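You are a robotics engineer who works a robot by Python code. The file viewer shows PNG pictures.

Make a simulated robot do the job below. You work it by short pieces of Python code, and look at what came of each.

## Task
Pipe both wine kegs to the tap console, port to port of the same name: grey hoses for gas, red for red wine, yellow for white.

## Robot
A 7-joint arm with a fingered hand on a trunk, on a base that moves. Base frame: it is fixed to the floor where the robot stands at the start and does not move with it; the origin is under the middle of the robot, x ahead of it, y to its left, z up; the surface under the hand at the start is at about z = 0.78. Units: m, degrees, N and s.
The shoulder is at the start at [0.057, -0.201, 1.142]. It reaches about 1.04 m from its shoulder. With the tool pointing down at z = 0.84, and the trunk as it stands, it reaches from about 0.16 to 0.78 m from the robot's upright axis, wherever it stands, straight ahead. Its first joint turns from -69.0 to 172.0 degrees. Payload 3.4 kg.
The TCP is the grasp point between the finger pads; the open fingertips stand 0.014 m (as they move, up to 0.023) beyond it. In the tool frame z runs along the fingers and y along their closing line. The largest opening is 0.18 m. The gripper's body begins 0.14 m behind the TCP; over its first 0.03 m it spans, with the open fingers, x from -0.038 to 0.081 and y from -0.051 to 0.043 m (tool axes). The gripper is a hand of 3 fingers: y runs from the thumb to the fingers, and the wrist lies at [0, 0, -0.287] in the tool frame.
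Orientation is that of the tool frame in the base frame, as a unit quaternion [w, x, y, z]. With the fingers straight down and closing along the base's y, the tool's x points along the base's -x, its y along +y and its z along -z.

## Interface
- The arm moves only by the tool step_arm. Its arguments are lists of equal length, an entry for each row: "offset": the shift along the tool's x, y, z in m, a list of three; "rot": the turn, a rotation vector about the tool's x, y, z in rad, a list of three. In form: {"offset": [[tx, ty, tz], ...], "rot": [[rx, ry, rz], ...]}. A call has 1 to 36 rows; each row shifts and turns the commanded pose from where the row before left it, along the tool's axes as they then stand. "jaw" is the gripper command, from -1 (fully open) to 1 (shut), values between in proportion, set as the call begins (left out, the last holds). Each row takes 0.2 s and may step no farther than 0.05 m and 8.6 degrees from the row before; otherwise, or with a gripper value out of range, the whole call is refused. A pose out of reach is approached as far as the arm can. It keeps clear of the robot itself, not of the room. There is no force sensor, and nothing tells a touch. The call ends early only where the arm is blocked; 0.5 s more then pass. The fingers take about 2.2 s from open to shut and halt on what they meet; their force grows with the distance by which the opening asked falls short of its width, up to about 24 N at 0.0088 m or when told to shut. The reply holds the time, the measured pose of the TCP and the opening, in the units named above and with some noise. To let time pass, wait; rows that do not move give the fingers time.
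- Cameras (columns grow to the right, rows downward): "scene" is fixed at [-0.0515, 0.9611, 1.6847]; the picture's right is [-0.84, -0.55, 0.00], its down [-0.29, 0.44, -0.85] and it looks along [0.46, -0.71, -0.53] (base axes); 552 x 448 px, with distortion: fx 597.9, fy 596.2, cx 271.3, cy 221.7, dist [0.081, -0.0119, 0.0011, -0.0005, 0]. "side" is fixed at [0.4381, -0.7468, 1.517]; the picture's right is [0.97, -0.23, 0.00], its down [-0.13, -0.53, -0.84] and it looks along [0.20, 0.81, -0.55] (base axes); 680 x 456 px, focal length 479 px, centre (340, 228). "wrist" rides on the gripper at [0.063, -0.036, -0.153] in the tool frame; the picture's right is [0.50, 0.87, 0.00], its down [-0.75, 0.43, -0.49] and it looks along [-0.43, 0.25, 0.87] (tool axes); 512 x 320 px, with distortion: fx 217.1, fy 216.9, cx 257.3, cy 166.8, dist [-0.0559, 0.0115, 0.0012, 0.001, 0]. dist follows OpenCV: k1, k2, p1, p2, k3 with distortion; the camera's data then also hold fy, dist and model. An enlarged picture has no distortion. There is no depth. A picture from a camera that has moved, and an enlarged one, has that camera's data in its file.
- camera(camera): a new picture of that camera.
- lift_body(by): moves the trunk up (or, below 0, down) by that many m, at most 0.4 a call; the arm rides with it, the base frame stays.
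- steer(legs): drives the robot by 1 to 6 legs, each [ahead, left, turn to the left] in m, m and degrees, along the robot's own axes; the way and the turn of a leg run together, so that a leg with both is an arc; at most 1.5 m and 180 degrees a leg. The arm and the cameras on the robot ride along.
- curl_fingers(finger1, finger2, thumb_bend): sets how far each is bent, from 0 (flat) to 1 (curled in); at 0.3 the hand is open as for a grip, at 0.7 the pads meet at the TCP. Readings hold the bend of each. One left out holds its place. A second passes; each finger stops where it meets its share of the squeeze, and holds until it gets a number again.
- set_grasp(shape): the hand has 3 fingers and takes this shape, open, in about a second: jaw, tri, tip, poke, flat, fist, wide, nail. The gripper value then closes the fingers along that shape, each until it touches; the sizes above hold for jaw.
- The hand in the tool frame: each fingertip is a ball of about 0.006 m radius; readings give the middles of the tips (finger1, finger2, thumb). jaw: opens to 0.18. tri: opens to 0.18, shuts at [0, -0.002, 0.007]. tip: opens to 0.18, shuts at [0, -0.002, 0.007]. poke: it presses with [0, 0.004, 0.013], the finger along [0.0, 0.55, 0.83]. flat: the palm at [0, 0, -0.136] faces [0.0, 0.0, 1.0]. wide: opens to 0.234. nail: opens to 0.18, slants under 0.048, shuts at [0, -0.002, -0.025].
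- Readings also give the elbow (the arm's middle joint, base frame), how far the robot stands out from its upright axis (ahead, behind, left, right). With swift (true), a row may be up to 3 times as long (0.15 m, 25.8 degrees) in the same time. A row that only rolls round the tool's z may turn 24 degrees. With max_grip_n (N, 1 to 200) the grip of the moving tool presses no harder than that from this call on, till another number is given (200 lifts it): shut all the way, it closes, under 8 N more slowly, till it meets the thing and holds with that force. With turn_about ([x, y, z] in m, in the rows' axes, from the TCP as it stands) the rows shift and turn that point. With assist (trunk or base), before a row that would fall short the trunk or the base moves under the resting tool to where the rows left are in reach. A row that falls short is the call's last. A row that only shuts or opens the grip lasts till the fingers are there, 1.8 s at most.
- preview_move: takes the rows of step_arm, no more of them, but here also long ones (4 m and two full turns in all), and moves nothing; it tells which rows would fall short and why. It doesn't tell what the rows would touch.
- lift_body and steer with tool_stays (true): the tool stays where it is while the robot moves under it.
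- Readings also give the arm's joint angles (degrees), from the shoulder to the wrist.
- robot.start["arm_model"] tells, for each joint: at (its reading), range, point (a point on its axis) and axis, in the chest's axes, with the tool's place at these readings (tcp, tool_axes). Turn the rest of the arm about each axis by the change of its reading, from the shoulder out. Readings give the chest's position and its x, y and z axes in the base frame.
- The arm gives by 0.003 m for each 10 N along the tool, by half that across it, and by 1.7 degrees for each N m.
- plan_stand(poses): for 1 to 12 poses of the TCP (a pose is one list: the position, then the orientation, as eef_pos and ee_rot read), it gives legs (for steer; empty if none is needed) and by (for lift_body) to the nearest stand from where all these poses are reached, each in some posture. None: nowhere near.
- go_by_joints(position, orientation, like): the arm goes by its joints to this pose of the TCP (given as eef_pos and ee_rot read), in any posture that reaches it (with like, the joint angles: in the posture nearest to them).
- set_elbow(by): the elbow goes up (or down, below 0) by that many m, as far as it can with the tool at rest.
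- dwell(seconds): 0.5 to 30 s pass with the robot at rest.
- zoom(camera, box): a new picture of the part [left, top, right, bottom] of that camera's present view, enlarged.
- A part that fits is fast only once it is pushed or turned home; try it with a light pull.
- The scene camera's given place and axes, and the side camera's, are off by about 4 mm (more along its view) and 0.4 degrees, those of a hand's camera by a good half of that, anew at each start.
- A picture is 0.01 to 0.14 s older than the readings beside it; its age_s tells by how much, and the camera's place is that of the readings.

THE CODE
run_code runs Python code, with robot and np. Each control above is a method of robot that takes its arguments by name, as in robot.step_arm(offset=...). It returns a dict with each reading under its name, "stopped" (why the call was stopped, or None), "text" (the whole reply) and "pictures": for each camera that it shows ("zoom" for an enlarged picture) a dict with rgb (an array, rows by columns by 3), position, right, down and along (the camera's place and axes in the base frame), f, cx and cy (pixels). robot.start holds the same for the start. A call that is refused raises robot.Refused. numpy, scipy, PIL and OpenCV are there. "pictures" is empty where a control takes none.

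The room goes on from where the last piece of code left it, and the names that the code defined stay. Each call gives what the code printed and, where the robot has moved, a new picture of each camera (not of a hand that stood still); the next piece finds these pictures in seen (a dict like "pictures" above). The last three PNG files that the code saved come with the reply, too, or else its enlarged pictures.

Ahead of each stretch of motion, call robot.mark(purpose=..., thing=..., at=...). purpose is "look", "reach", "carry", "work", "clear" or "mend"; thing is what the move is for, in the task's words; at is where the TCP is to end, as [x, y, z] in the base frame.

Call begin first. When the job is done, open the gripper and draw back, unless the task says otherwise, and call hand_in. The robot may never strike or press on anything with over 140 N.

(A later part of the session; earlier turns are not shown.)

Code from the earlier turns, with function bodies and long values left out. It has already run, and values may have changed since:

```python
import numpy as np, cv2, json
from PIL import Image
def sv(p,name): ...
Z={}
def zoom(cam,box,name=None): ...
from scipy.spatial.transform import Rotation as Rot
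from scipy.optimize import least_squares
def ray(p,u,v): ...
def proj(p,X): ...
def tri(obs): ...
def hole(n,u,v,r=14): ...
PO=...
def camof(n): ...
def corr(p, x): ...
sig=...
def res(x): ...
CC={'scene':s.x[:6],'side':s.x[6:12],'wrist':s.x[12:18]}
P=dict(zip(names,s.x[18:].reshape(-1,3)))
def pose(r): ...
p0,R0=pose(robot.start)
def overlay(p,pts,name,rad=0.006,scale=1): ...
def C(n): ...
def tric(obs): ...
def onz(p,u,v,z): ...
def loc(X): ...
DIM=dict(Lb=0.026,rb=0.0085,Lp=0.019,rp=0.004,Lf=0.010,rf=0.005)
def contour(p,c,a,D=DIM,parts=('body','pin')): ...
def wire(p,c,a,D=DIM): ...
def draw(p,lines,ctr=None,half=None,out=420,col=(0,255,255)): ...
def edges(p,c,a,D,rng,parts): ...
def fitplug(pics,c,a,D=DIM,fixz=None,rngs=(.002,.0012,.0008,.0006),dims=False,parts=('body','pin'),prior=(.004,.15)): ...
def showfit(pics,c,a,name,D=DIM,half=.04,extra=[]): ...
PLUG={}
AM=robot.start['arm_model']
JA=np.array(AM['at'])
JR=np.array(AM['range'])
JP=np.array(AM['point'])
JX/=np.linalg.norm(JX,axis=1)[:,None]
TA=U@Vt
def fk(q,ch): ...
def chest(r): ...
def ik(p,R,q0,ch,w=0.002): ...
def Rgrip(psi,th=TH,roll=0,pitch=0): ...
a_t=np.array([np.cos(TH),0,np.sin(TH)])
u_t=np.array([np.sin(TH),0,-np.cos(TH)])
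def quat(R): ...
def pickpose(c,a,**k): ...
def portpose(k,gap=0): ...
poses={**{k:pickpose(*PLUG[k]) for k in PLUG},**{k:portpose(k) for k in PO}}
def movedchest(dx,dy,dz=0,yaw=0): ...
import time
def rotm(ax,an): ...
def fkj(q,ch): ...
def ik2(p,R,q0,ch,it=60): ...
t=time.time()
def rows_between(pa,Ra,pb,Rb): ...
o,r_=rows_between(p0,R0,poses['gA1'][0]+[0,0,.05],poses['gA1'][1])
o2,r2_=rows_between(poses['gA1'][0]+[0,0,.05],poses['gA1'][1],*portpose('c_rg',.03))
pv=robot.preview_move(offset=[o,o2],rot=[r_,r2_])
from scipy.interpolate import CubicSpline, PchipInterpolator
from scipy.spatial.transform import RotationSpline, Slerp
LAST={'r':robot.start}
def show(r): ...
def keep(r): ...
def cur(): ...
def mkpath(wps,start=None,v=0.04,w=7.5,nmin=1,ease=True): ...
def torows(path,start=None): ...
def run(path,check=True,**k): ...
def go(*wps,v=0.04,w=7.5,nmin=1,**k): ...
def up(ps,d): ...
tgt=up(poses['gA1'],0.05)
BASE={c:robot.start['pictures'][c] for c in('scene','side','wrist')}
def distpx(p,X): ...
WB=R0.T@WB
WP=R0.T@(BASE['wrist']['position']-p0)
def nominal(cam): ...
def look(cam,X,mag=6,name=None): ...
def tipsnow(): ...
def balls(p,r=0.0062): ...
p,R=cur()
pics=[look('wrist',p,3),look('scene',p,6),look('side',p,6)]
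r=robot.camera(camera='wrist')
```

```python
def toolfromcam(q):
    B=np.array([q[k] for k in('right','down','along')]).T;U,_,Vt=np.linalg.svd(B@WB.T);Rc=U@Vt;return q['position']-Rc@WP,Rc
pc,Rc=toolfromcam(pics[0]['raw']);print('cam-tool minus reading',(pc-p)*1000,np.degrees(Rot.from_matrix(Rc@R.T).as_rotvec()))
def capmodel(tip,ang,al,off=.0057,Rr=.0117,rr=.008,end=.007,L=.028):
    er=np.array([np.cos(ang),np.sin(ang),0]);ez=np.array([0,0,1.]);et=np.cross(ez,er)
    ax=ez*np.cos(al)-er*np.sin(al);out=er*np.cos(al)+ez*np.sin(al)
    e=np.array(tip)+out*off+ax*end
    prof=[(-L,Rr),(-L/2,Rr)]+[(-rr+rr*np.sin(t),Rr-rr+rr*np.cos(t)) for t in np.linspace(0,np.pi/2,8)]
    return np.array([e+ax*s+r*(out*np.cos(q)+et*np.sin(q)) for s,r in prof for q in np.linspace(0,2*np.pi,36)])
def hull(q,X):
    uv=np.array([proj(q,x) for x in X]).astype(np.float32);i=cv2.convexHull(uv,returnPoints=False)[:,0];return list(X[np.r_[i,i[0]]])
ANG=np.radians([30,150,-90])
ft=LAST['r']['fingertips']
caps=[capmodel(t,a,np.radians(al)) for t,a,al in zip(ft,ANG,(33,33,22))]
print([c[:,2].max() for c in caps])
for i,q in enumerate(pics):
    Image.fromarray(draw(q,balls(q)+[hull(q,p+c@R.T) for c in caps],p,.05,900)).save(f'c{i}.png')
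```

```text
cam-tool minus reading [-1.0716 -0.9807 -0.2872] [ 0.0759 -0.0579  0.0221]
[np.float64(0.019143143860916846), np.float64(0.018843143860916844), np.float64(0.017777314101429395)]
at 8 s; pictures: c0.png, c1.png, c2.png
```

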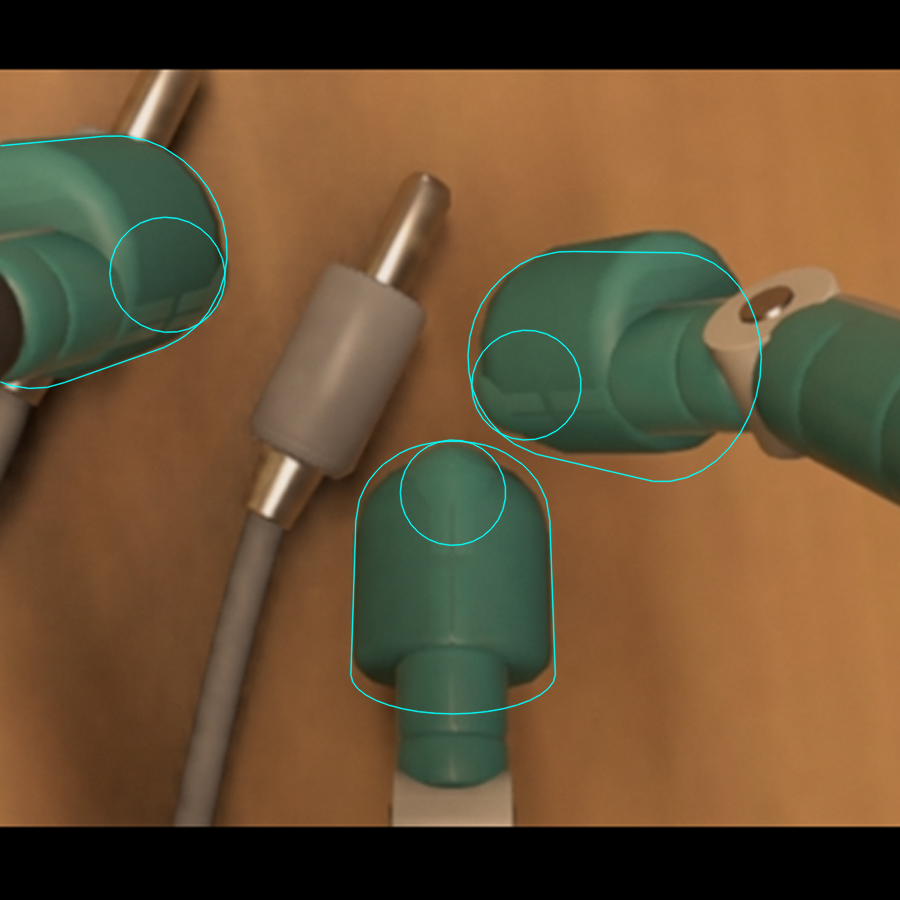

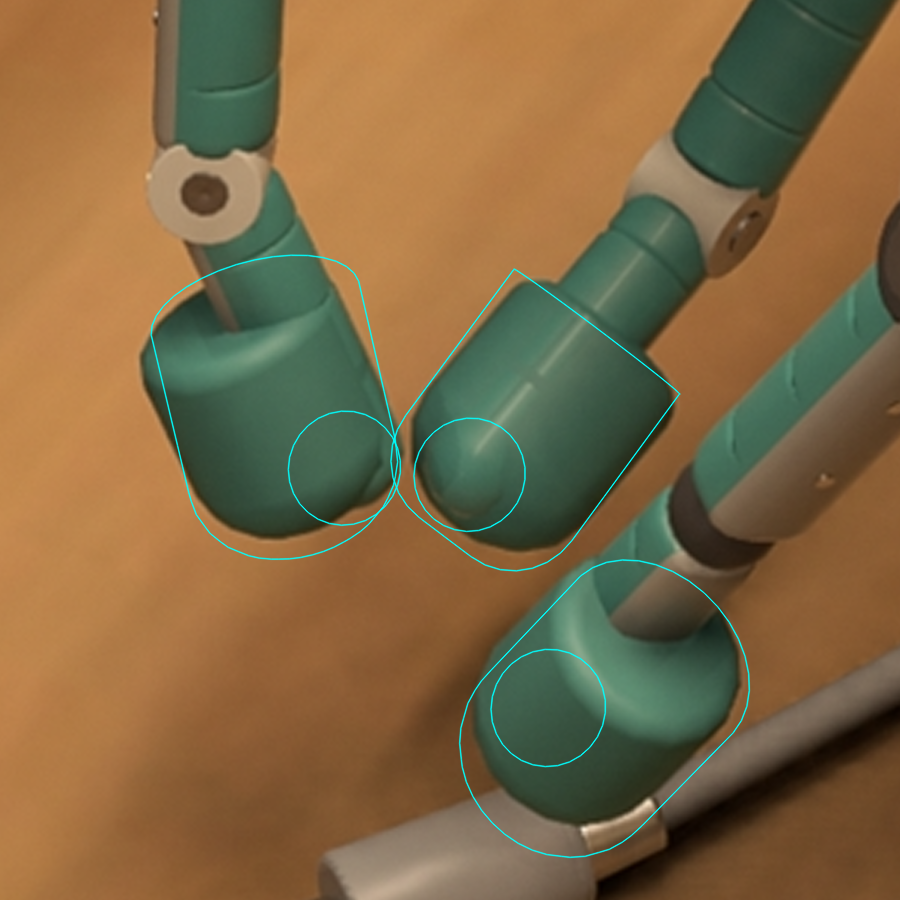

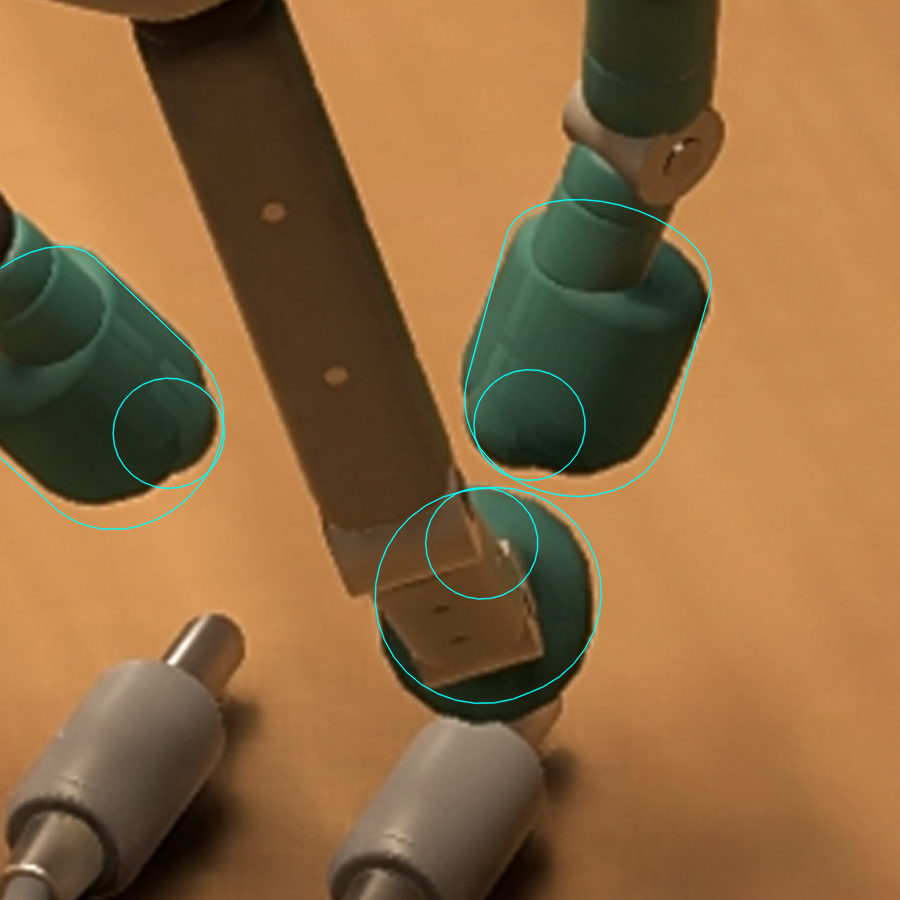

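```python
BO=[]   # (point name, raw picture, uv, sigma px)
for k in PO:
    for n,u,v in PO[k]:
        Z[n]['cam']=camof(n);BO.append((k,Z[n],np.array([u+.5,v+.5]),.5))
PT={k:P[k].copy() for k in PO}
TIPD=DIM['Lb']/2+DIM['Lp']
def addplug(k,q,c,a):
    raw=q['raw'];c1,a1,_,e,n=fitplug([q],c,a,prior=(.002,.03))
    pxm=q['f']/((c1-q['position'])@q['along'])
    BO.append((k+'_b',raw,proj(q,c1),max(.6,.00015*pxm)));BO.append((k+'_t',raw,proj(q,c1+a1*TIPD),max(.8,.0002*pxm)))
    PT.setdefault(k+'_b',c1);PT.setdefault(k+'_t',c1+a1*TIPD);return c1,a1,e,n
for k in PLUG:
    for n in(['sc_g1','si_g1','w0_g1'] if k[:2]=='gA' else['sc_plugs','si_plugs','w0_plugs']):
        Z[n]['cam']=camof(n);q=C(n);q['raw']=Z[n];addplug(k,q,*PLUG[k])
def addport(k,q,save=None):
    uv=proj(q,P[k]);h,w=q['rgb'].shape[:2]
    pxm=q['f']/((P[k]-q['position'])@q['along']);r=int(pxm*.009)
    g=cv2.GaussianBlur(q['rgb'][...,0].astype(np.float32),(0,0),max(1,pxm*.0007))
    u,v=int(uv[0]),int(uv[1]);s=int(pxm*.003);sub=g[v-s:v+s+1,u-s:u+s+1];j=np.unravel_index(sub.argmin(),sub.shape)
    _,uu,vv=hole(q,u-s+j[1],v-s+j[0],r);o=np.array([uu+.5,vv+.5])
    BO.append((k,q['raw'],o,max(.6,.0002*pxm)));print(k,'off mm',((o-uv)/pxm*1000).round(2));return o
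def ba():
    global CC
    nm=list(PT);ix={k:i for i,k in enumerate(nm)}
    keyof=lambda p:tuple(np.round(p['position'],3))
    wk=sorted({keyof(o[1]) for o in BO if o[1]['cam']=='wrist'})
    gr={}
    for k,p,uv,sg in BO: gr.setdefault(id(p),[p,[],[],[]]);g=gr[id(p)];g[1].append(ix[k]);g[2].append(uv);g[3].append(sg)
    n0=18+6*len(wk);ws=np.array([.0004]*3+[.0006]*3)
    def f(x):
        Cc={'scene':x[:6],'side':x[6:12],'wrist':x[12:18]};W=x[18:n0].reshape(-1,6);X=x[n0:].reshape(-1,3);r=[]
        for p,ii,uv,sg in gr.values():
            q=corr(p,Cc[p['cam']]+(W[wk.index(keyof(p))] if p['cam']=='wrist' else 0))
            d=X[ii]-q['position'];z=d@q['along']
            r.append(((np.c_[q['cx']+q['f']*(d@q['right'])/z,q['cy']+q['f']*(d@q['down'])/z]-uv)/np.array(sg)[:,None]).ravel())
        for c in Cc:r.append(Cc[c]/sig[c])
        r.append((W/ws).ravel());return np.concatenate(r)
    s=least_squares(f,np.r_[CC['scene'],CC['side'],CC['wrist'],np.zeros(6*len(wk)),np.array([PT[k] for k in nm]).ravel()],x_scale=.001,loss='soft_l1')
    CC={'scene':s.x[:6],'side':s.x[6:12],'wrist':s.x[12:18]};sd=np.sqrt(np.diag(np.linalg.inv(s.jac.T@s.jac)))
    for k,X in zip(nm,s.x[n0:].reshape(-1,3)):PT[k]=X;P[k]=X
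    print('cost',round(s.cost,1),len(s.fun),'max',abs(s.fun).max().round(1),{k:(v*1000).round(2) for k,v in CC.items()},'sd pt',(sd[n0:n0+3]*1000).round(2));print('per pose',(s.x[18:n0].reshape(-1,6)*1000).round(2))
q=look('wrist',PLUG['gA1'][0],5);c1,a1,e,n=addplug('gA1',q,*PLUG['gA1']);print(c1,a1,e,n)
ims=[draw(q,wire(q,c1,a1),c1,.04)]
for k in['k_rg','c_rg']:
    q=look('wrist',P[k],5);o=addport(k,q);im=q['rgb'].copy();cv2.circle(im,tuple(int(x) for x in o),2,(0,255,255),-1);ims.append(cv2.resize(im,(672,420)))
Image.fromarray(np.hstack(ims)).save('a.png')
ba()
for k in PT:print(k,PT[k])
```

```text
[0.5382 0.3072 0.7919] [ 0.4952  0.8683 -0.0301] 0.0583361558100918 [53]
k_rg off mm [-1.55  0.05]
c_rg off mm [-0.91 -1.71]
cost 16.5 180 max 3.0 {'scene': array([-6.57, -2.83, -4.69,  7.25, -0.28,  0.14]), 'side': array([ 4.32,  0.76, -2.01, -2.85, -5.93, -0.55]), 'wrist': array([ 0.61, -0.52,  0.71,  1.29, -1.08,  0.02])} sd pt [0.97 0.68 2.32]
per pose [[ 0.05 -0.08  0.11 -0.01 -0.1   0.01]
 [-0.02  0.05 -0.09  0.05  0.06 -0.01]]
c_rg [0.7559 0.1515 0.8757]
c_rw [0.7655 0.0769 0.8756]
c_ww [ 0.7757 -0.0025  0.8756]
c_wg [ 0.7852 -0.077   0.8757]
k_rw [0.7191 0.4374 0.8758]
k_rg [0.7276 0.3719 0.8756]
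k_wg [ 0.8132 -0.2975  0.8759]
k_ww [ 0.8215 -0.363   0.8761]
gA1_b [0.5384 0.3069 0.7895]
gA1_t [0.5541 0.3346 0.7898]
gA2_b [0.5037 0.3269 0.7896]
gA2_t [0.5191 0.354  0.7899]
gB1_b [0.6071 0.067  0.7892]
gB1_t [0.5868 0.0914 0.789 ]
gB2_b [0.5767 0.0415 0.7894]
gB2_t [0.5564 0.0664 0.7894]
y1_b [ 0.5573 -0.0462  0.7896]
y1_t [ 0.5415 -0.0188  0.7892]
y2_b [ 0.5222 -0.0669  0.7895]
y2_t [ 0.506  -0.0396  0.7888]
r1_b [0.4979 0.0234 0.7893]
r1_t [0.5003 0.055  0.7893]
r2_b [0.4519 0.0259 0.7894]
r2_t [0.4582 0.0573 0.7892]
at 8 s; pictures: a.png
```

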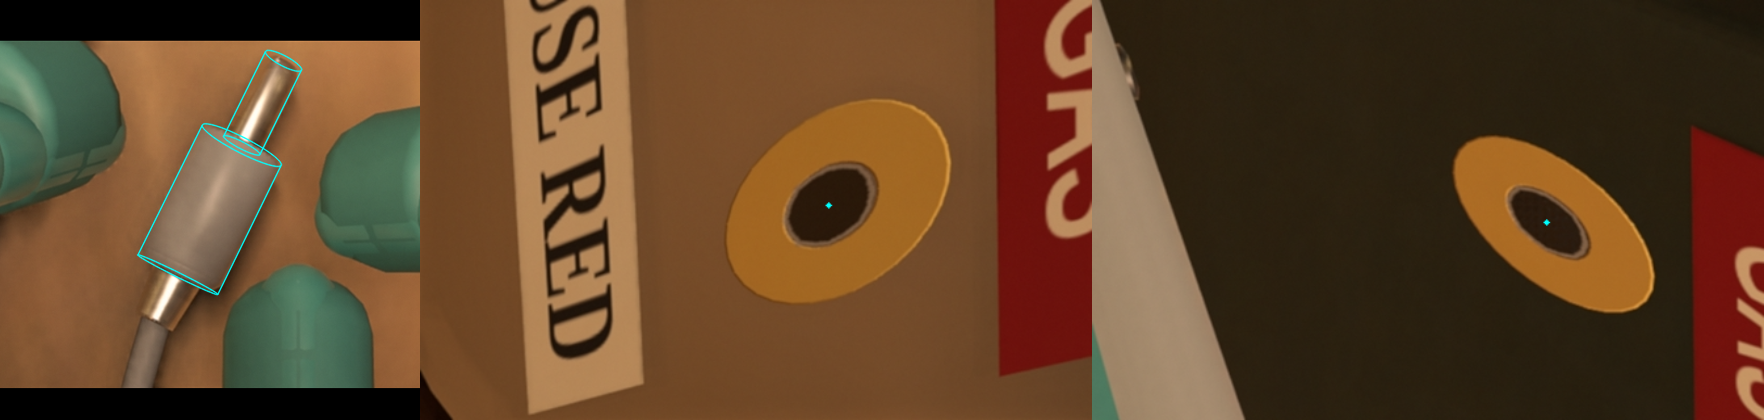

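```python
ZP=0.7897;ZT=ZP-0.0085
for k in PLUG:
    a=PT[k+'_t']-PT[k+'_b'];a[2]=0;c=PT[k+'_b'].copy();c[2]=ZP;PLUG[k]=(c,a/np.linalg.norm(a))
ports=np.array([P[k] for k in PO]);dl=np.linalg.svd(ports-ports.mean(0))[2][0];dl*=np.sign(dl[1])
nrm=np.array([dl[1],-dl[0],0]);nrm/=np.linalg.norm(nrm);O=ports.mean(0);PSI=np.arctan2(nrm[1],nrm[0]);print(np.degrees(PSI))
c_t=np.array([0,-0.011,0.007])+a_t*0.003-u_t*0.0014
pk=pickpose(*PLUG['gA1'])
print('F2 ball height',(pk[0]+pk[1]@[-.0074,.0047,.0066])[2]-ZT)
keep(robot.curl_fingers(thumb_bend=0.595))
r=go(up(pk,0.02),up(pk,0.0045),v=0.015);show(r)
def snap(X=None,name='a.png',half=.045,mags=(4,6,6),lines=lambda q:[]):
    X=cur()[0] if X is None else X
    pics=[look(c,X,m) for c,m in zip(('wrist','scene','side'),mags)]
    Image.fromarray(np.hstack([draw(q,balls(q,.006)+lines(q),X,half,560) for q in pics])).save(name);return pics
pics=snap(PLUG['gA1'][0])
print([(t[2]-ZT).round(4) for t in tipsnow()])
```

```text
7.290111463036511
F2 ball height 0.006896872911602681
5 rows; err mm [-0.2 -1.4  0.7] deg [-0.02 -0.44 -0.22] stopped None
{'stopped': None, 'time_s': 10.1, 'eef_pos': [0.5448, 0.2947, 0.8025], 'grip_width': 0.022, 'bend': [0.69, 0.69, 0.59], 'fingertips': [[0.0075, 0.0045, 0.0068], [-0.0074, 0.0047, 0.0066], [0.0001, -0.0315, 0.0085]], 'joint angles': [94.5, 33.3, -104.9, 125.6, 60.4, -56.7, 130.5], 'elbow': [0.4047, -0.1713, 1.1175], 'robot x, y, heading': [0.0076, 0.2167, -0.2]}
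[np.float64(0.0187), np.float64(0.0121), np.float64(0.0136)]
at 10 s; pictures: scene, wrist, side, a.png
```

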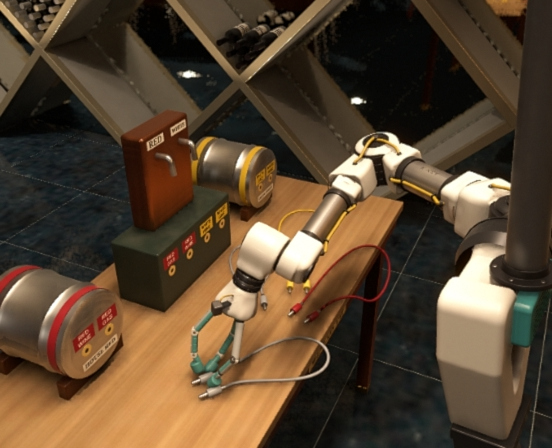

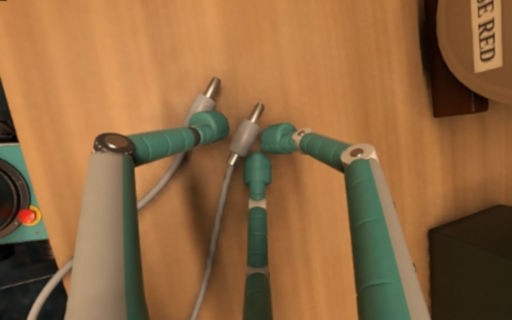

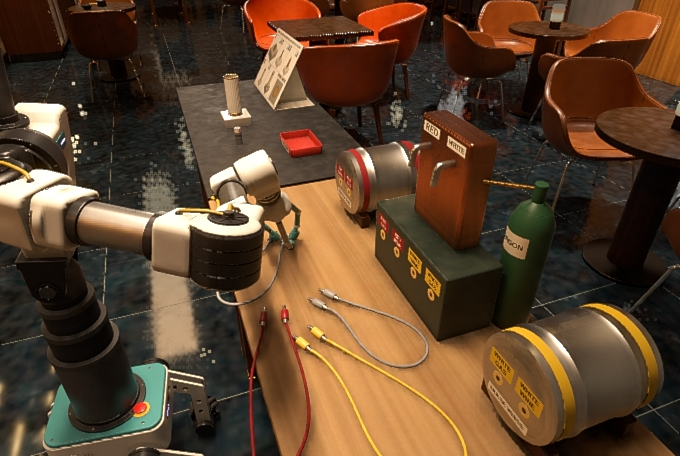

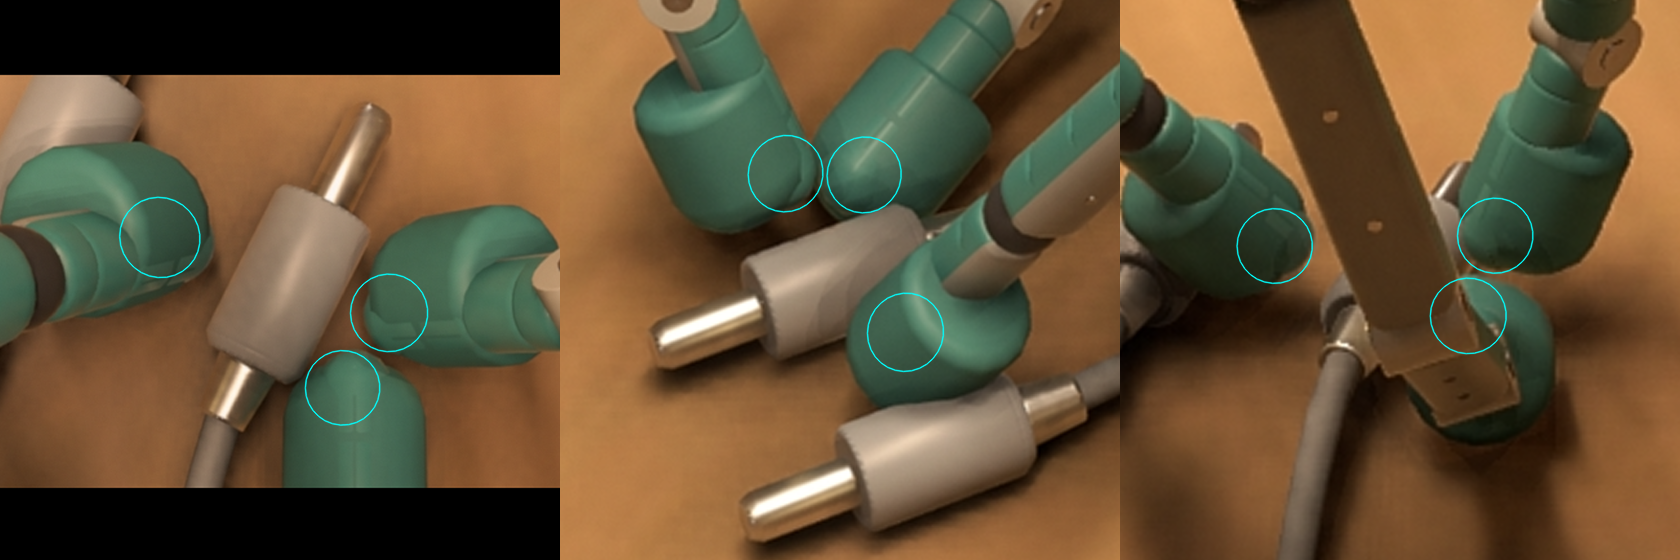

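```python
p,R=cur();q=pics[0]
pc,Rc=toolfromcam(q['raw']);print('cam-tool minus reading',(pc-p)*1000,np.degrees(Rot.from_matrix(Rc@R.T).as_rotvec()))
print('target',up(pk,.0045)[0],'cam',pc,'read',p)
c,a=PLUG['gA1']
c1,a1,_,e,n=fitplug([q],c,a,fixz=ZP);print('wrist only',c1-c,a1,e,n)
c1,a1,_,e,n=fitplug([pics[1]],c,a,fixz=ZP);print('scene only',c1-c,a1,e,n)
for i in range(3):
    r=robot.camera(camera='wrist');w=r['pictures']['wrist'];print(w['position'],w['along'],list(r.keys()))
# tool pose from joint model
qj=np.array(LAST['r']['joint angles']);pf,Rf,_=fk(qj,chest(LAST['r']));print('fk',pf,np.degrees(Rot.from_matrix(Rf@R.T).as_rotvec()))
print(WP,WB)
```

```text
cam-tool minus reading [ 1.0359 -1.2462 -0.3473] [-0.0306  0.0835  0.0296]
target [0.545  0.2961 0.8018] cam [0.5458 0.2935 0.8022] read [0.5448 0.2947 0.8025]
wrist only [ 0.0013 -0.0008  0.    ] [ 0.4907  0.8714 -0.0003] 0.0275322741091879 [53]
scene only [-0.     -0.0001  0.    ] [0.4817 0.8763 0.0003] 0.062497947784473575 [50]
[0.5071 0.3014 0.9672] [ 0.2292 -0.1106 -0.9671] ['stopped', 'text', 'taken', 'pictures']
[0.5071 0.3014 0.9672] [ 0.2292 -0.1106 -0.9671] ['stopped', 'text', 'taken', 'pictures']
[0.5071 0.3014 0.9672] [ 0.2292 -0.1106 -0.9671] ['stopped', 'text', 'taken', 'pictures']
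fk [0.542  0.2962 0.804 ] [-0.165  -0.2686 -0.039 ]
[ 0.0644 -0.0366 -0.1527] [[ 0.5012 -0.7532 -0.4258]
 [ 0.8653  0.4355  0.2482]
 [-0.0015 -0.493   0.8701]]
at 10 s; pictures: none, as the robot has not moved
```

```python
TWp=np.array([0.0637,-0.0369,-0.1519]);U,_,Vt=np.linalg.svd(WB);TWR=U@Vt@Rot.from_rotvec(CC['wrist'][3:]).as_matrix()
def attach(q,ps=None):
    p,R=ps or cur();q=dict(q);q['position']=p+R@TWp;q['right'],q['down'],q['along']=(R@TWR).T;return q
_look=look
def look(cam,X,mag=6,name=None):
    q=_look(cam,X,mag,name);return attach(q) if cam=='wrist' else q
q=look('wrist',PLUG['gA1'][0],5);p,R=cur()
c1,a1,_,e,n=fitplug([q],c,a,fixz=ZP);print(c1-c,R.T@(c1-p),R.T@a1,'want',c_t,a_t)
c2,a2,_,e,n=fitplug([q],c,a);print('free depth',c2-c,a2)
Image.fromarray(draw(q,balls(q,.006)+wire(q,c1,a1),c1,.035,900)).save('a.png')
```

```text
[-0.0009 -0.      0.    ] [ 0.0004 -0.0124  0.0145] [ 0.8892 -0.0114  0.4573] want [ 0.002  -0.011   0.0096] [0.891 0.    0.454]
free depth [-0.0014 -0.0004  0.0017] [ 0.4981  0.864  -0.0732]
at 10 s; pictures: a.png
```

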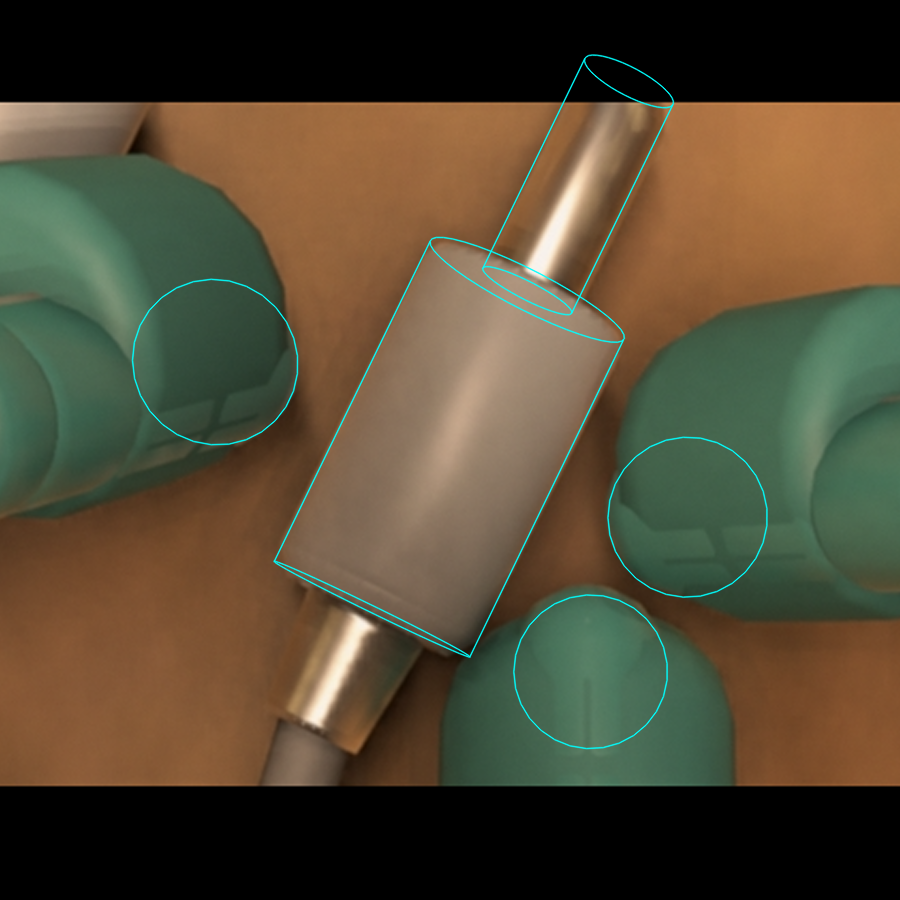

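```python
X=p+R@np.array([0.03,0.018,-0.035])
pics=[look(c_,X,m) for c_,m in zip(('wrist','scene','side'),(2,5,5))]
def fingerpts(tip,ang,al,L3=.034):
    er=np.array([np.cos(ang),np.sin(ang),0]);ez=np.array([0,0,1.])
    J2=np.array(tip)-L3*(ez*np.cos(al)-er*np.sin(al));return J2,np.cross(ez,er)
J2,et=fingerpts([.0075,.0045,.0068],ANG[0],np.radians(43))
L=[[p+R@(J2-et*.0075),p+R@(J2+et*.0075)],[p+R@J2,p+R@np.array([.0075,.0045,.0068])]]
Image.fromarray(np.hstack([draw(q,L,X,.05,600) for q in pics])).save('a.png')
def crop2px(q,ctr,half,out,u,v):
    uv=proj(q,ctr);hp=half*q['f']/((ctr-q['position'])@q['along']);return uv-hp+(np.array([u,v])+.5)*2*hp/out
print(J2)
```

```text
[ 0.0276  0.0161 -0.0181]
at 10 s; pictures: a.png
```

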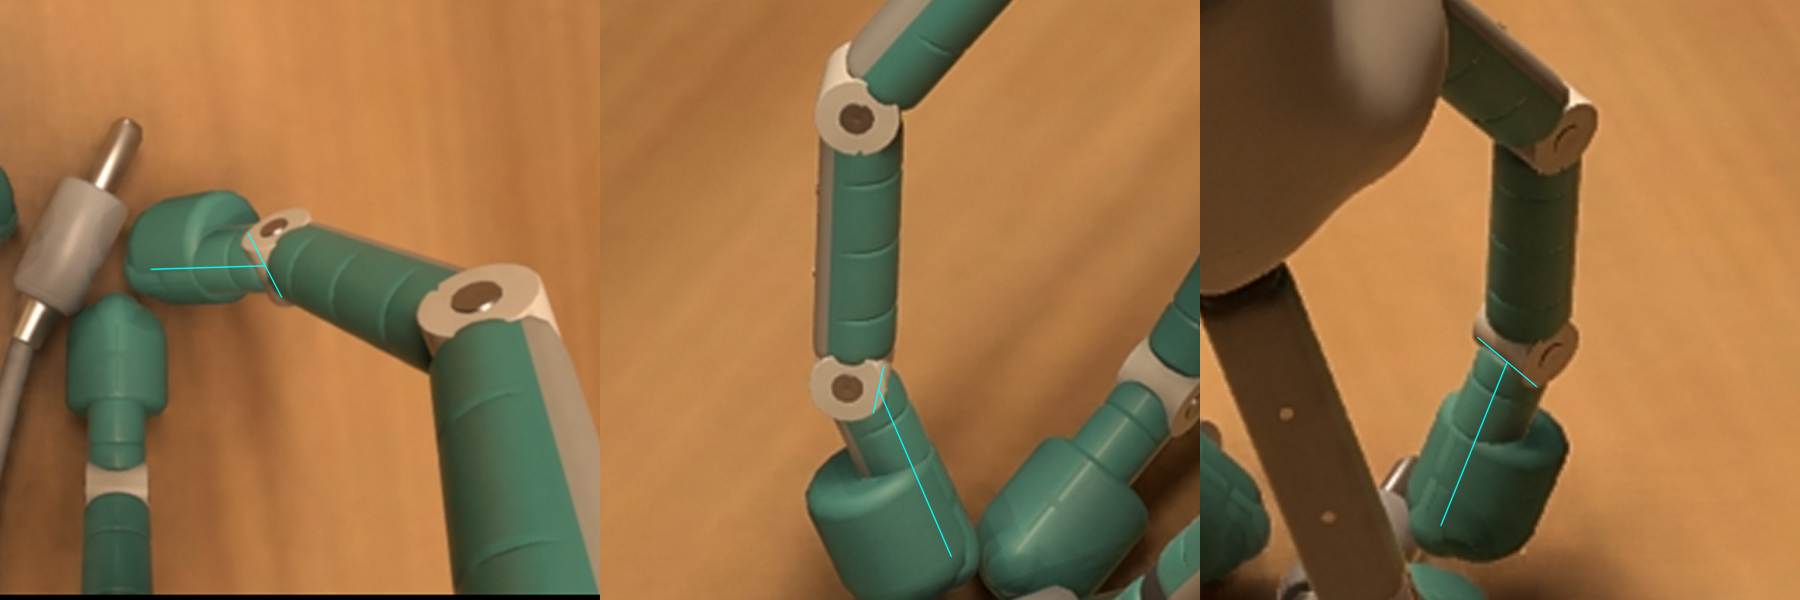

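```python
def hub(uvs):
    def f(x):
        J=x[:3];h=x[3];r=[]
        for q,uv,sg in zip(pics,uvs,(-1,-1,1)):
            r+=list((proj(q,p+R@(J+et*h*sg))-crop2px(q,X,.05,600,*uv))/q['f']*((X-q['position'])@q['along'])*1000)
        return r
    s=least_squares(f,[.03,.018,-.03,.007],x_scale=.001);return s.x,s.fun.round(1)
j2,e=hub([(274,227),(247,387),(353,357)]);print(j2,e)
j1,e=hub([(476,296),(256,118),(367,139)]);print(j1,e)
for th in(27,30,33,36,40):
    t=np.radians(th);aa=np.array([np.cos(t),0,np.sin(t)]);M=np.array([0,0,.007])
    print(th,'J2',((j2[:3]-M)@aa+.0065).round(4),'J1',((j1[:3]-M)@aa+.0075).round(4),'F2 contact back',round(.0074*np.cos(t),4),'F1 over axis',round(.0065+.0149*np.sin(t)-.0085,4))
```

```text
[ 0.0321  0.0187 -0.0204  0.0069] [ 0.5 -0.2  0.5  0.3  0.  -0. ]
[ 0.0471  0.027  -0.0675  0.0069] [ 0.6 -0.   0.5  0.5 -0.1  0.1]
27 J2 0.0226 J1 0.0157 F2 contact back 0.0066 F1 over axis 0.0048
30 J2 0.0206 J1 0.0111 F2 contact back 0.0064 F1 over axis 0.0054
33 J2 0.0185 J1 0.0064 F2 contact back 0.0062 F1 over axis 0.0061
36 J2 0.0163 J1 0.0018 F2 contact back 0.006 F1 over axis 0.0068
40 J2 0.0135 J1 -0.0043 F2 contact back 0.0057 F1 over axis 0.0076
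at 10 s; pictures: none, as the robot has not moved
```

```python
TH=np.radians(35);ROLL=np.radians(-5)
F2t=np.array([-0.0063,0.0036,0.0068]);Mt=np.array([0,0.0036,0.0068])
def pickpose(c,a,lat=0.0154,h=0.0066,back=0.0054):
    psi=np.arctan2(a[1],a[0]);R=Rgrip(psi,TH,ROLL);a=np.array([np.cos(psi),np.sin(psi),0]);rt=np.array([a[1],-a[0],0])
    f2=c+rt*lat+a*(-back+a@(R@(F2t-Mt)));f2[2]=c[2]-0.0085+h
    return f2-R@F2t,R
pk=pickpose(c1,a1);print(pk[1].T@(c1-pk[0]),pk[0]-p)
r=go(pk,v=0.004,w=3);show(r)
r=keep(robot.curl_fingers(finger1=0.70,finger2=0.70,thumb_bend=0.70));show(r)
pics=snap(c1)
print([(t[2]-ZT).round(4) for t in tipsnow()])
```

```text
[ 0.0042 -0.0116  0.0102] [-0.0022 -0.0013 -0.0059]
5 rows; err mm [-0.4 -0.1 -0.1] deg [0.08 0.   0.45] stopped None
{'stopped': None, 'time_s': 11.7, 'eef_pos': [0.5422, 0.2933, 0.7965], 'grip_width': 0.0217, 'bend': [0.69, 0.69, 0.59], 'fingertips': [[0.0075, 0.0045, 0.0068], [-0.0074, 0.0047, 0.0066], [0.0003, -0.0314, 0.0069]], 'joint angles': [88.2, 37.8, -106.0, 129.7, 42.6, -53.7, 133.7], 'elbow': [0.3835, -0.1973, 1.0834], 'robot x, y, heading': [0.0076, 0.2167, -0.2]}
{'stopped': None, 'time_s': 13.1, 'eef_pos': [0.5433, 0.2931, 0.7992], 'grip_width': 0.0108, 'bend': [0.7, 0.7, 0.68], 'fingertips': [[0.0063, 0.0042, 0.0063], [-0.0066, 0.0027, 0.0061], [0.0, -0.0198, 0.0123]], 'joint angles': [88.4, 37.9, -105.8, 129.8, 42.9, -53.5, 133.5], 'elbow': [0.3803, -0.1993, 1.0873], 'robot x, y, heading': [0.0076, 0.2167, -0.2]}
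[np.float64(0.0168), np.float64(0.0095), np.float64(0.0063)]
at 13 s; pictures: scene, wrist, side, a.png
```

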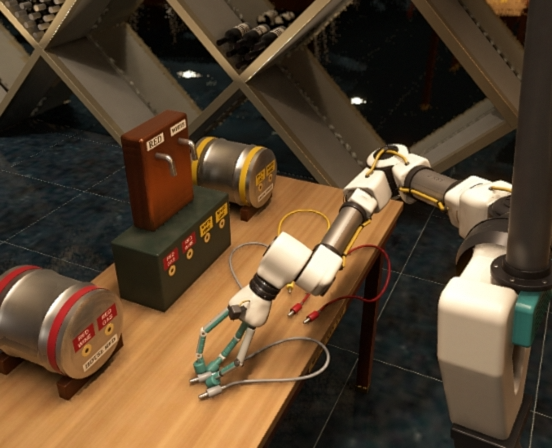

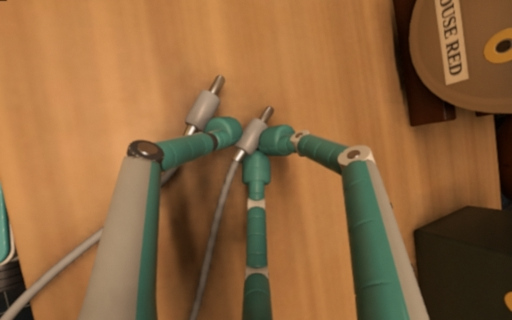

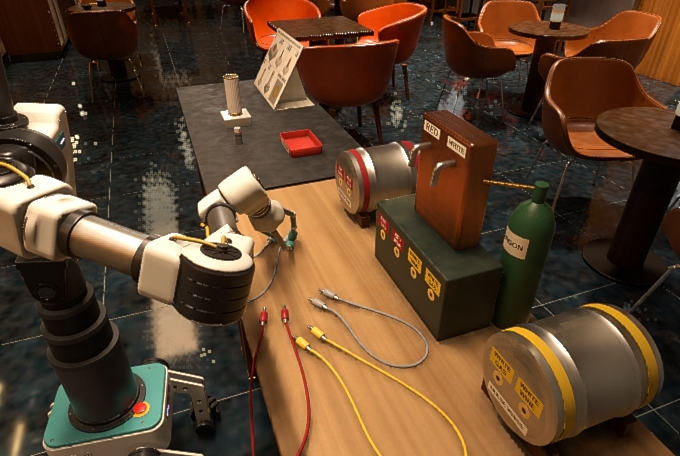

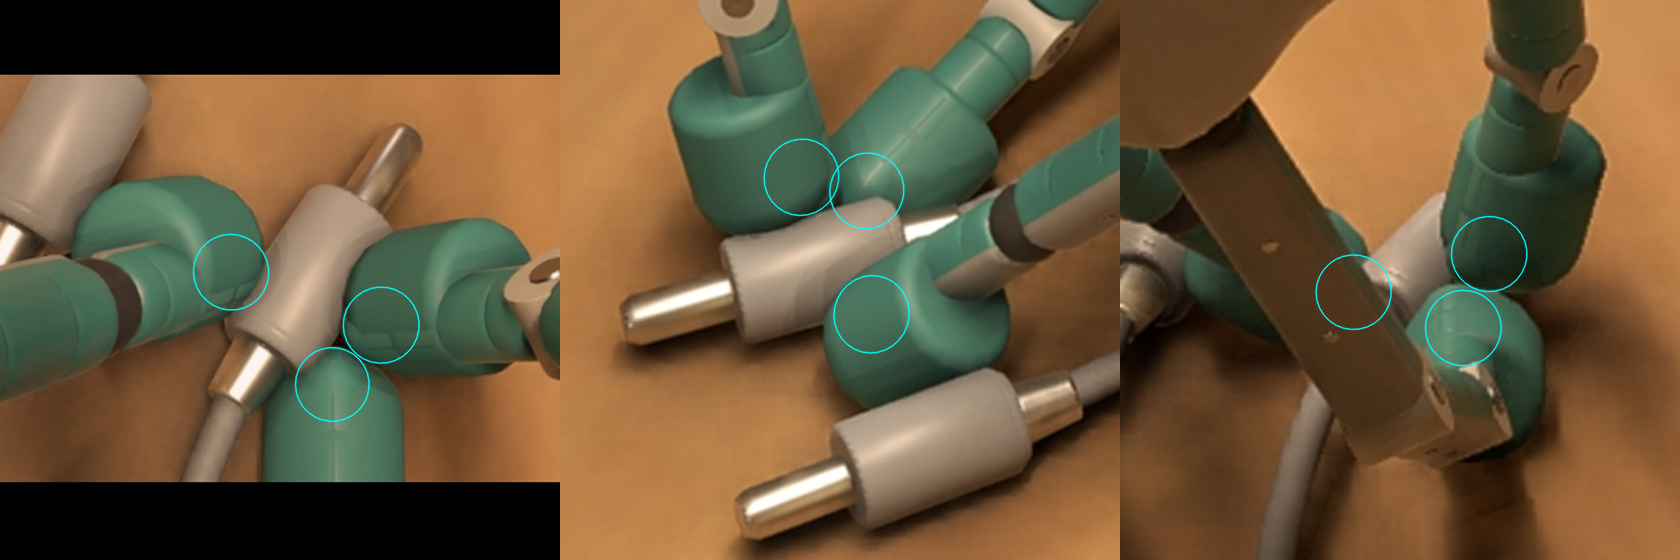

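```python
p,R=cur()
c2,a2,_,e,n=fitplug(pics[:2],c1,a1,rngs=(.003,.002,.0012,.0008,.0006));print(c2-c1,a2,'in tool',R.T@(c2-p),R.T@a2,e,n)
ct,at=R.T@(c2-p),R.T@a2
robot.mark(purpose='carry',thing='grey gas hose, first plug to console RED GAS',at=[0.733,0.14,0.883])
r=go(up(cur(),0.04),v=0.012);show(r)
def inhand(ct,at,cams=(0,1,2),name='a.png',rngs=(.003,.002,.0012,.0008,.0006)):
    p,R=cur();c=p+R@ct;a=R@at
    pics=[look(k,c+a*.008,m) for k,m in zip(('wrist','scene','side'),(4,6,6))]
    c,a,_,e,n=fitplug([pics[i] for i in cams],c,a,rngs=rngs)
    Image.fromarray(np.hstack([draw(q,balls(q,.006)+wire(q,c,a),c+a*.008,.04,560) for q in pics])).save(name)
    ct,at=R.T@(c-p),R.T@a
    print('plug',c,'heading',np.degrees(np.arctan2(a[1],a[0])).round(1),'pitch',np.degrees(np.arcsin(a[2])).round(1),'in tool',ct,at,'res',round(e,3),n)
    return ct,at,pics
ct,at,pics=inhand(ct,at,(0,1))
```

```text
[0.0034 0.0004 0.0006] [ 0.473   0.8786 -0.0653] in tool [ 0.0046 -0.0095  0.0131] [ 0.7781 -0.0104  0.6281] 0.213043859398379 [35, 47]
5 rows; err mm [-0.8  1.2 -1.8] deg [-0.2  -0.08 -0.12] stopped None
{'stopped': None, 'time_s': 14.7, 'eef_pos': [0.5425, 0.2943, 0.8374], 'grip_width': 0.0052, 'bend': [0.69, 0.68, 0.7], 'fingertips': [[0.008, 0.0014, 0.0081], [-0.0077, 0.0076, 0.0064], [-0.0008, -0.016, 0.012]], 'joint angles': [93.1, 38.0, -104.2, 132.1, 48.6, -55.4, 133.6], 'elbow': [0.3856, -0.1986, 1.1159], 'robot x, y, heading': [0.0076, 0.2167, -0.2]}
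plug [0.5409 0.3108 0.8331] heading 68.8 pitch -0.4 in tool [ 0.0093 -0.0097  0.0107] [ 0.8136 -0.1299  0.5668] res 0.189 [4, 31]
at 16 s; pictures: scene, wrist, side, a.png
```

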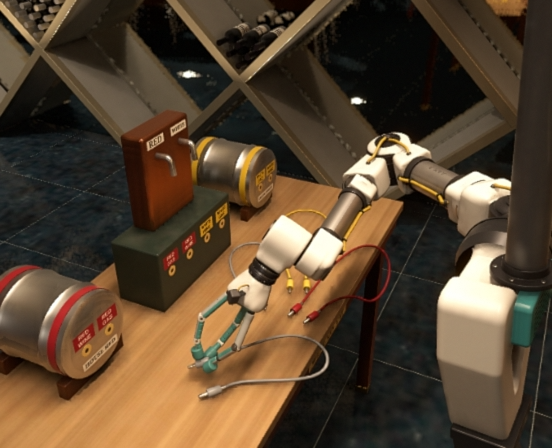

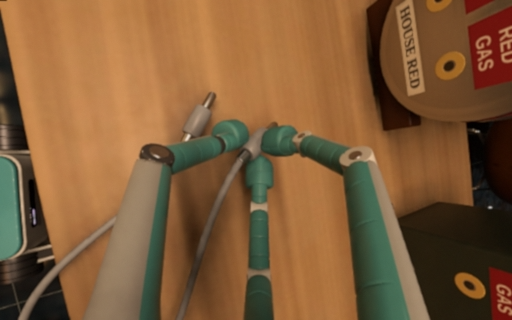

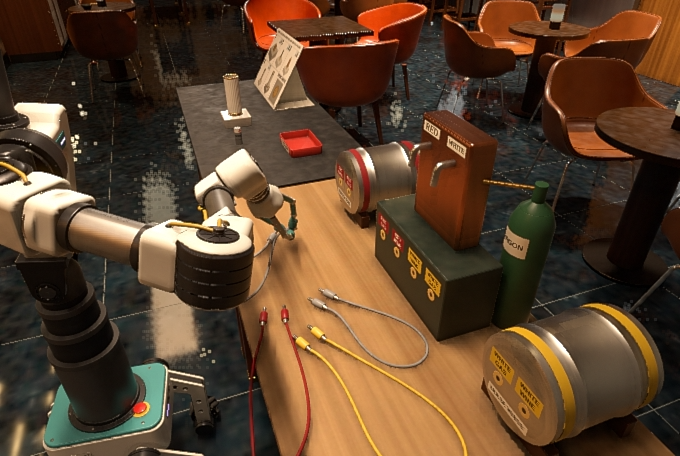

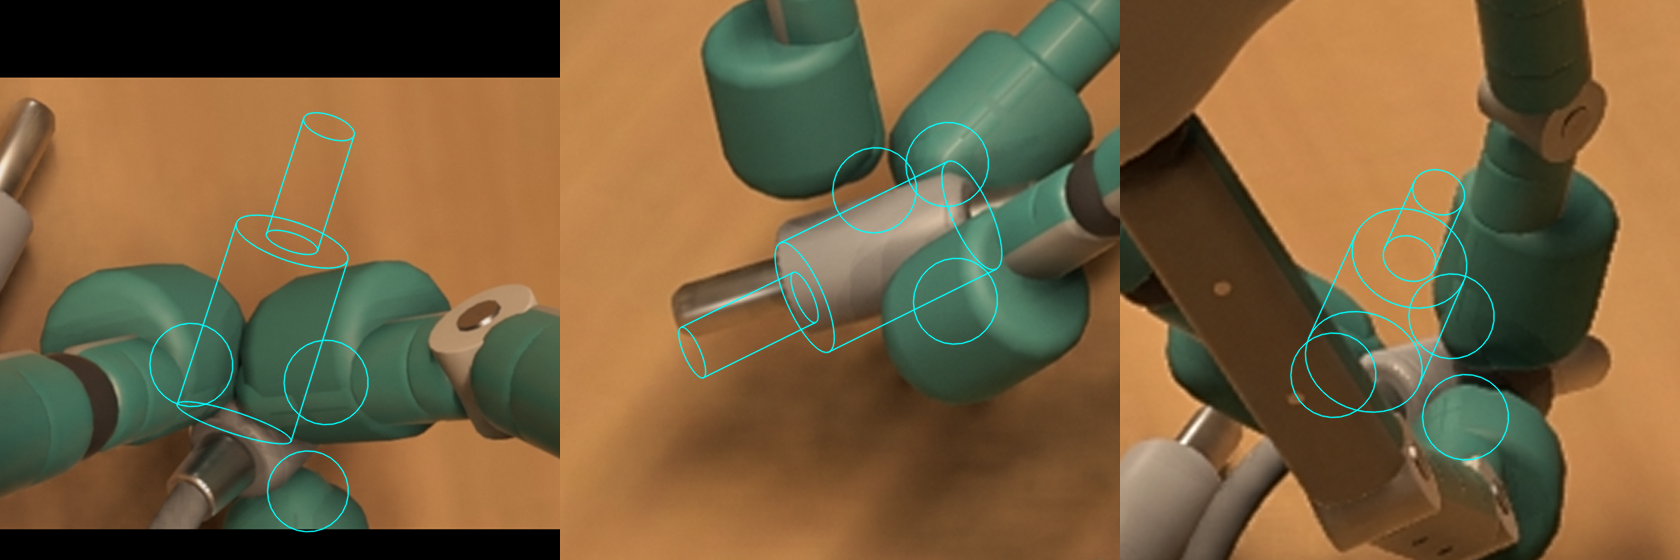

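```python
pics=snap(cur()[0]+[0,0.01,-0.02],half=.06,mags=(3,6,6))
```

```text
at 16 s; pictures: a.png
```

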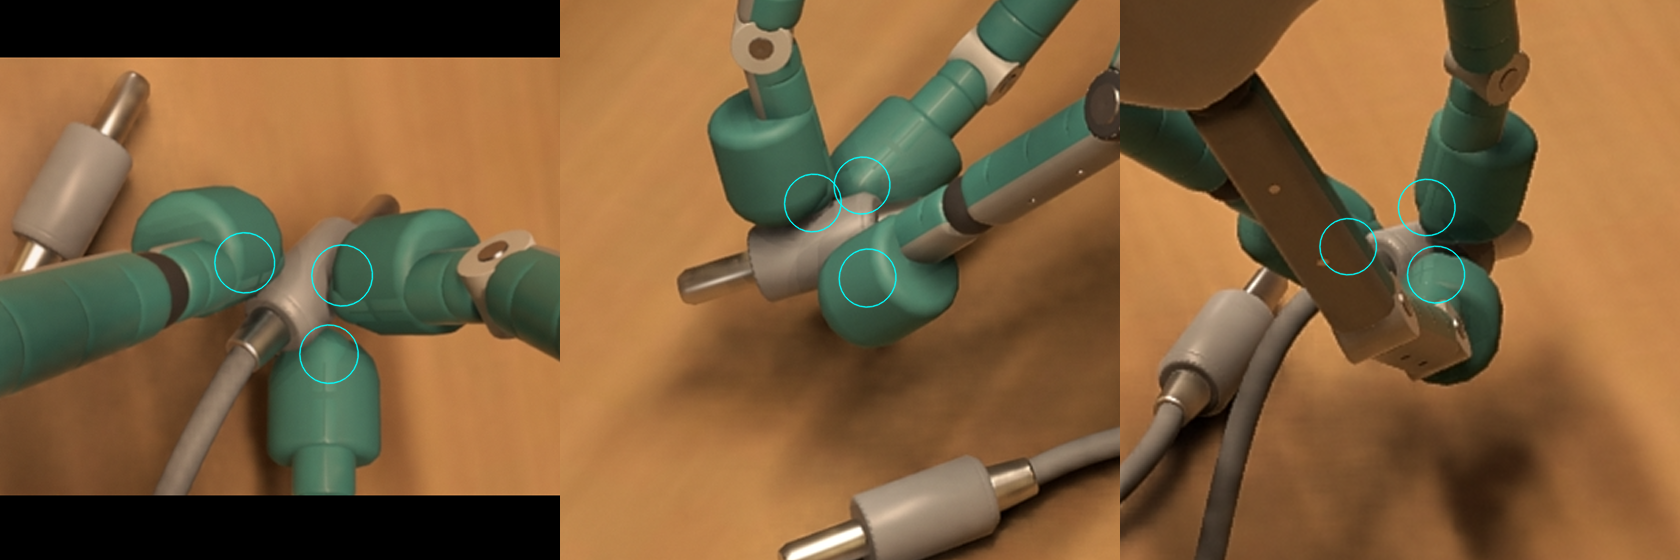

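```python
Xc=cur()[0]+[0,0.01,-0.02]
def tri_crop(pics,ctr,half,out,uvs):
    return tri([(q,*crop2px(q,ctr,half,out,*uv)) for q,uv in zip(pics,uvs) if uv is not None])
tp,e=tri_crop(pics,Xc,.06,560,[(388,203),(123,290),(405,238)]);print(tp,e)
o,d=ray(pics[0],*crop2px(pics[0],Xc,.06,560,247,347))
# ferrule end lies 56 mm from the tip
b=(o-tp)@d;disc=b*b-((o-tp)@(o-tp)-.056**2);fe=o+d*(-b-np.sqrt(disc));a3=(tp-fe)/.056;c3=tp-a3*TIPD
c3,a3,_,e,n=fitplug(pics[:2],c3,a3,rngs=(.0015,.001,.0007,.0006));p,R=cur()
print(c3,a3,np.degrees(np.arctan2(a3[1],a3[0])),np.degrees(np.arcsin(a3[2])),R.T@(c3-p),R.T@a3,e,n)
Image.fromarray(np.hstack([draw(q,balls(q,.006)+wire(q,c3,a3),c3,.04,560) for q in pics])).save('a.png')
for t in LAST['r']['fingertips']:
    d=np.array(t)-R.T@(c3-p);aa=R.T@a3;print('along',d@aa,'radial',np.linalg.norm(d-aa*(d@aa)),d-aa*(d@aa))
```

```text
[0.5718 0.3218 0.8125] [np.float64(0.5), np.float64(0.3), np.float64(0.3)]
[0.5481 0.303  0.8229] [ 0.7467  0.5895 -0.3083] 38.28935568314071 -17.95659157332363 [ 0.0002 -0.0005  0.0178] [0.5217 0.344  0.7807] 0.08946201466466944 [34, 44]
along -0.002844802896527157 radial 0.012294523710307337 [ 0.0093  0.0029 -0.0075]
along -0.01022963236426995 radial 0.012386370137352897 [-0.0025  0.0116 -0.0034]
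along -0.010375453919921427 radial 0.012924004235107667 [ 0.0044 -0.0119  0.0023]
at 16 s; pictures: a.png
```

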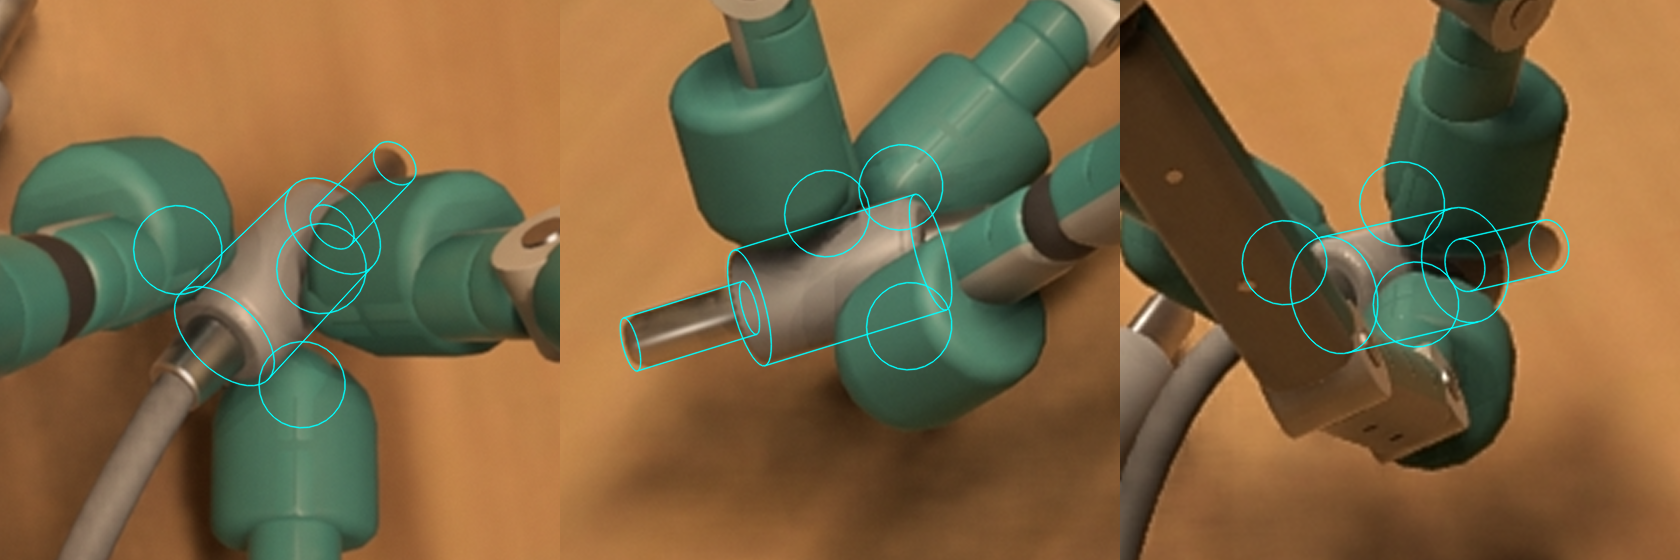

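```python
ct,at=R.T@(c3-p),R.T@a3
r=keep(robot.dwell(seconds=1.0));show(r)
ct,at,pics=inhand(ct,at,(0,1),rngs=(.002,.001,.0007,.0006))
def contacts(ct,at):
    us=[]
    for t in LAST['r']['fingertips']:
        d=np.array(t)-ct;u=d-at*(d@at);us.append(u/np.linalg.norm(u));print('  along',round(1000*(d@at),1),'radial',round(1000*np.linalg.norm(u),1),end=';')
    print(' angles',[round(float(np.degrees(np.arccos(us[i]@us[j])))) for i,j in((0,1),(1,2),(2,0))])
contacts(ct,at)
```

```text
{'stopped': None, 'time_s': 16.9, 'eef_pos': [0.5426, 0.2942, 0.8373], 'grip_width': 0.0074, 'bend': [0.69, 0.67, 0.7], 'fingertips': [[0.0062, 0.0059, 0.008], [-0.01, 0.0072, 0.0082], [-0.0007, -0.0149, 0.0126]], 'joint angles': [93.1, 38.0, -104.2, 132.0, 48.6, -55.4, 133.6], 'elbow': [0.3856, -0.1986, 1.1159], 'robot x, y, heading': [0.0076, 0.2167, -0.2]}
plug [0.5483 0.3029 0.8222] heading 38.0 pitch -17.1 in tool [-0.0002 -0.0005  0.0183] [0.5316 0.3519 0.7704] res 0.114 [32, 43]
  along -2.3 radial 13.5;  along -10.3 radial 12.3;  along -9.7 radial 12.1; angles [66, 177, 111]
at 17 s; pictures: scene, wrist, side, a.png
```

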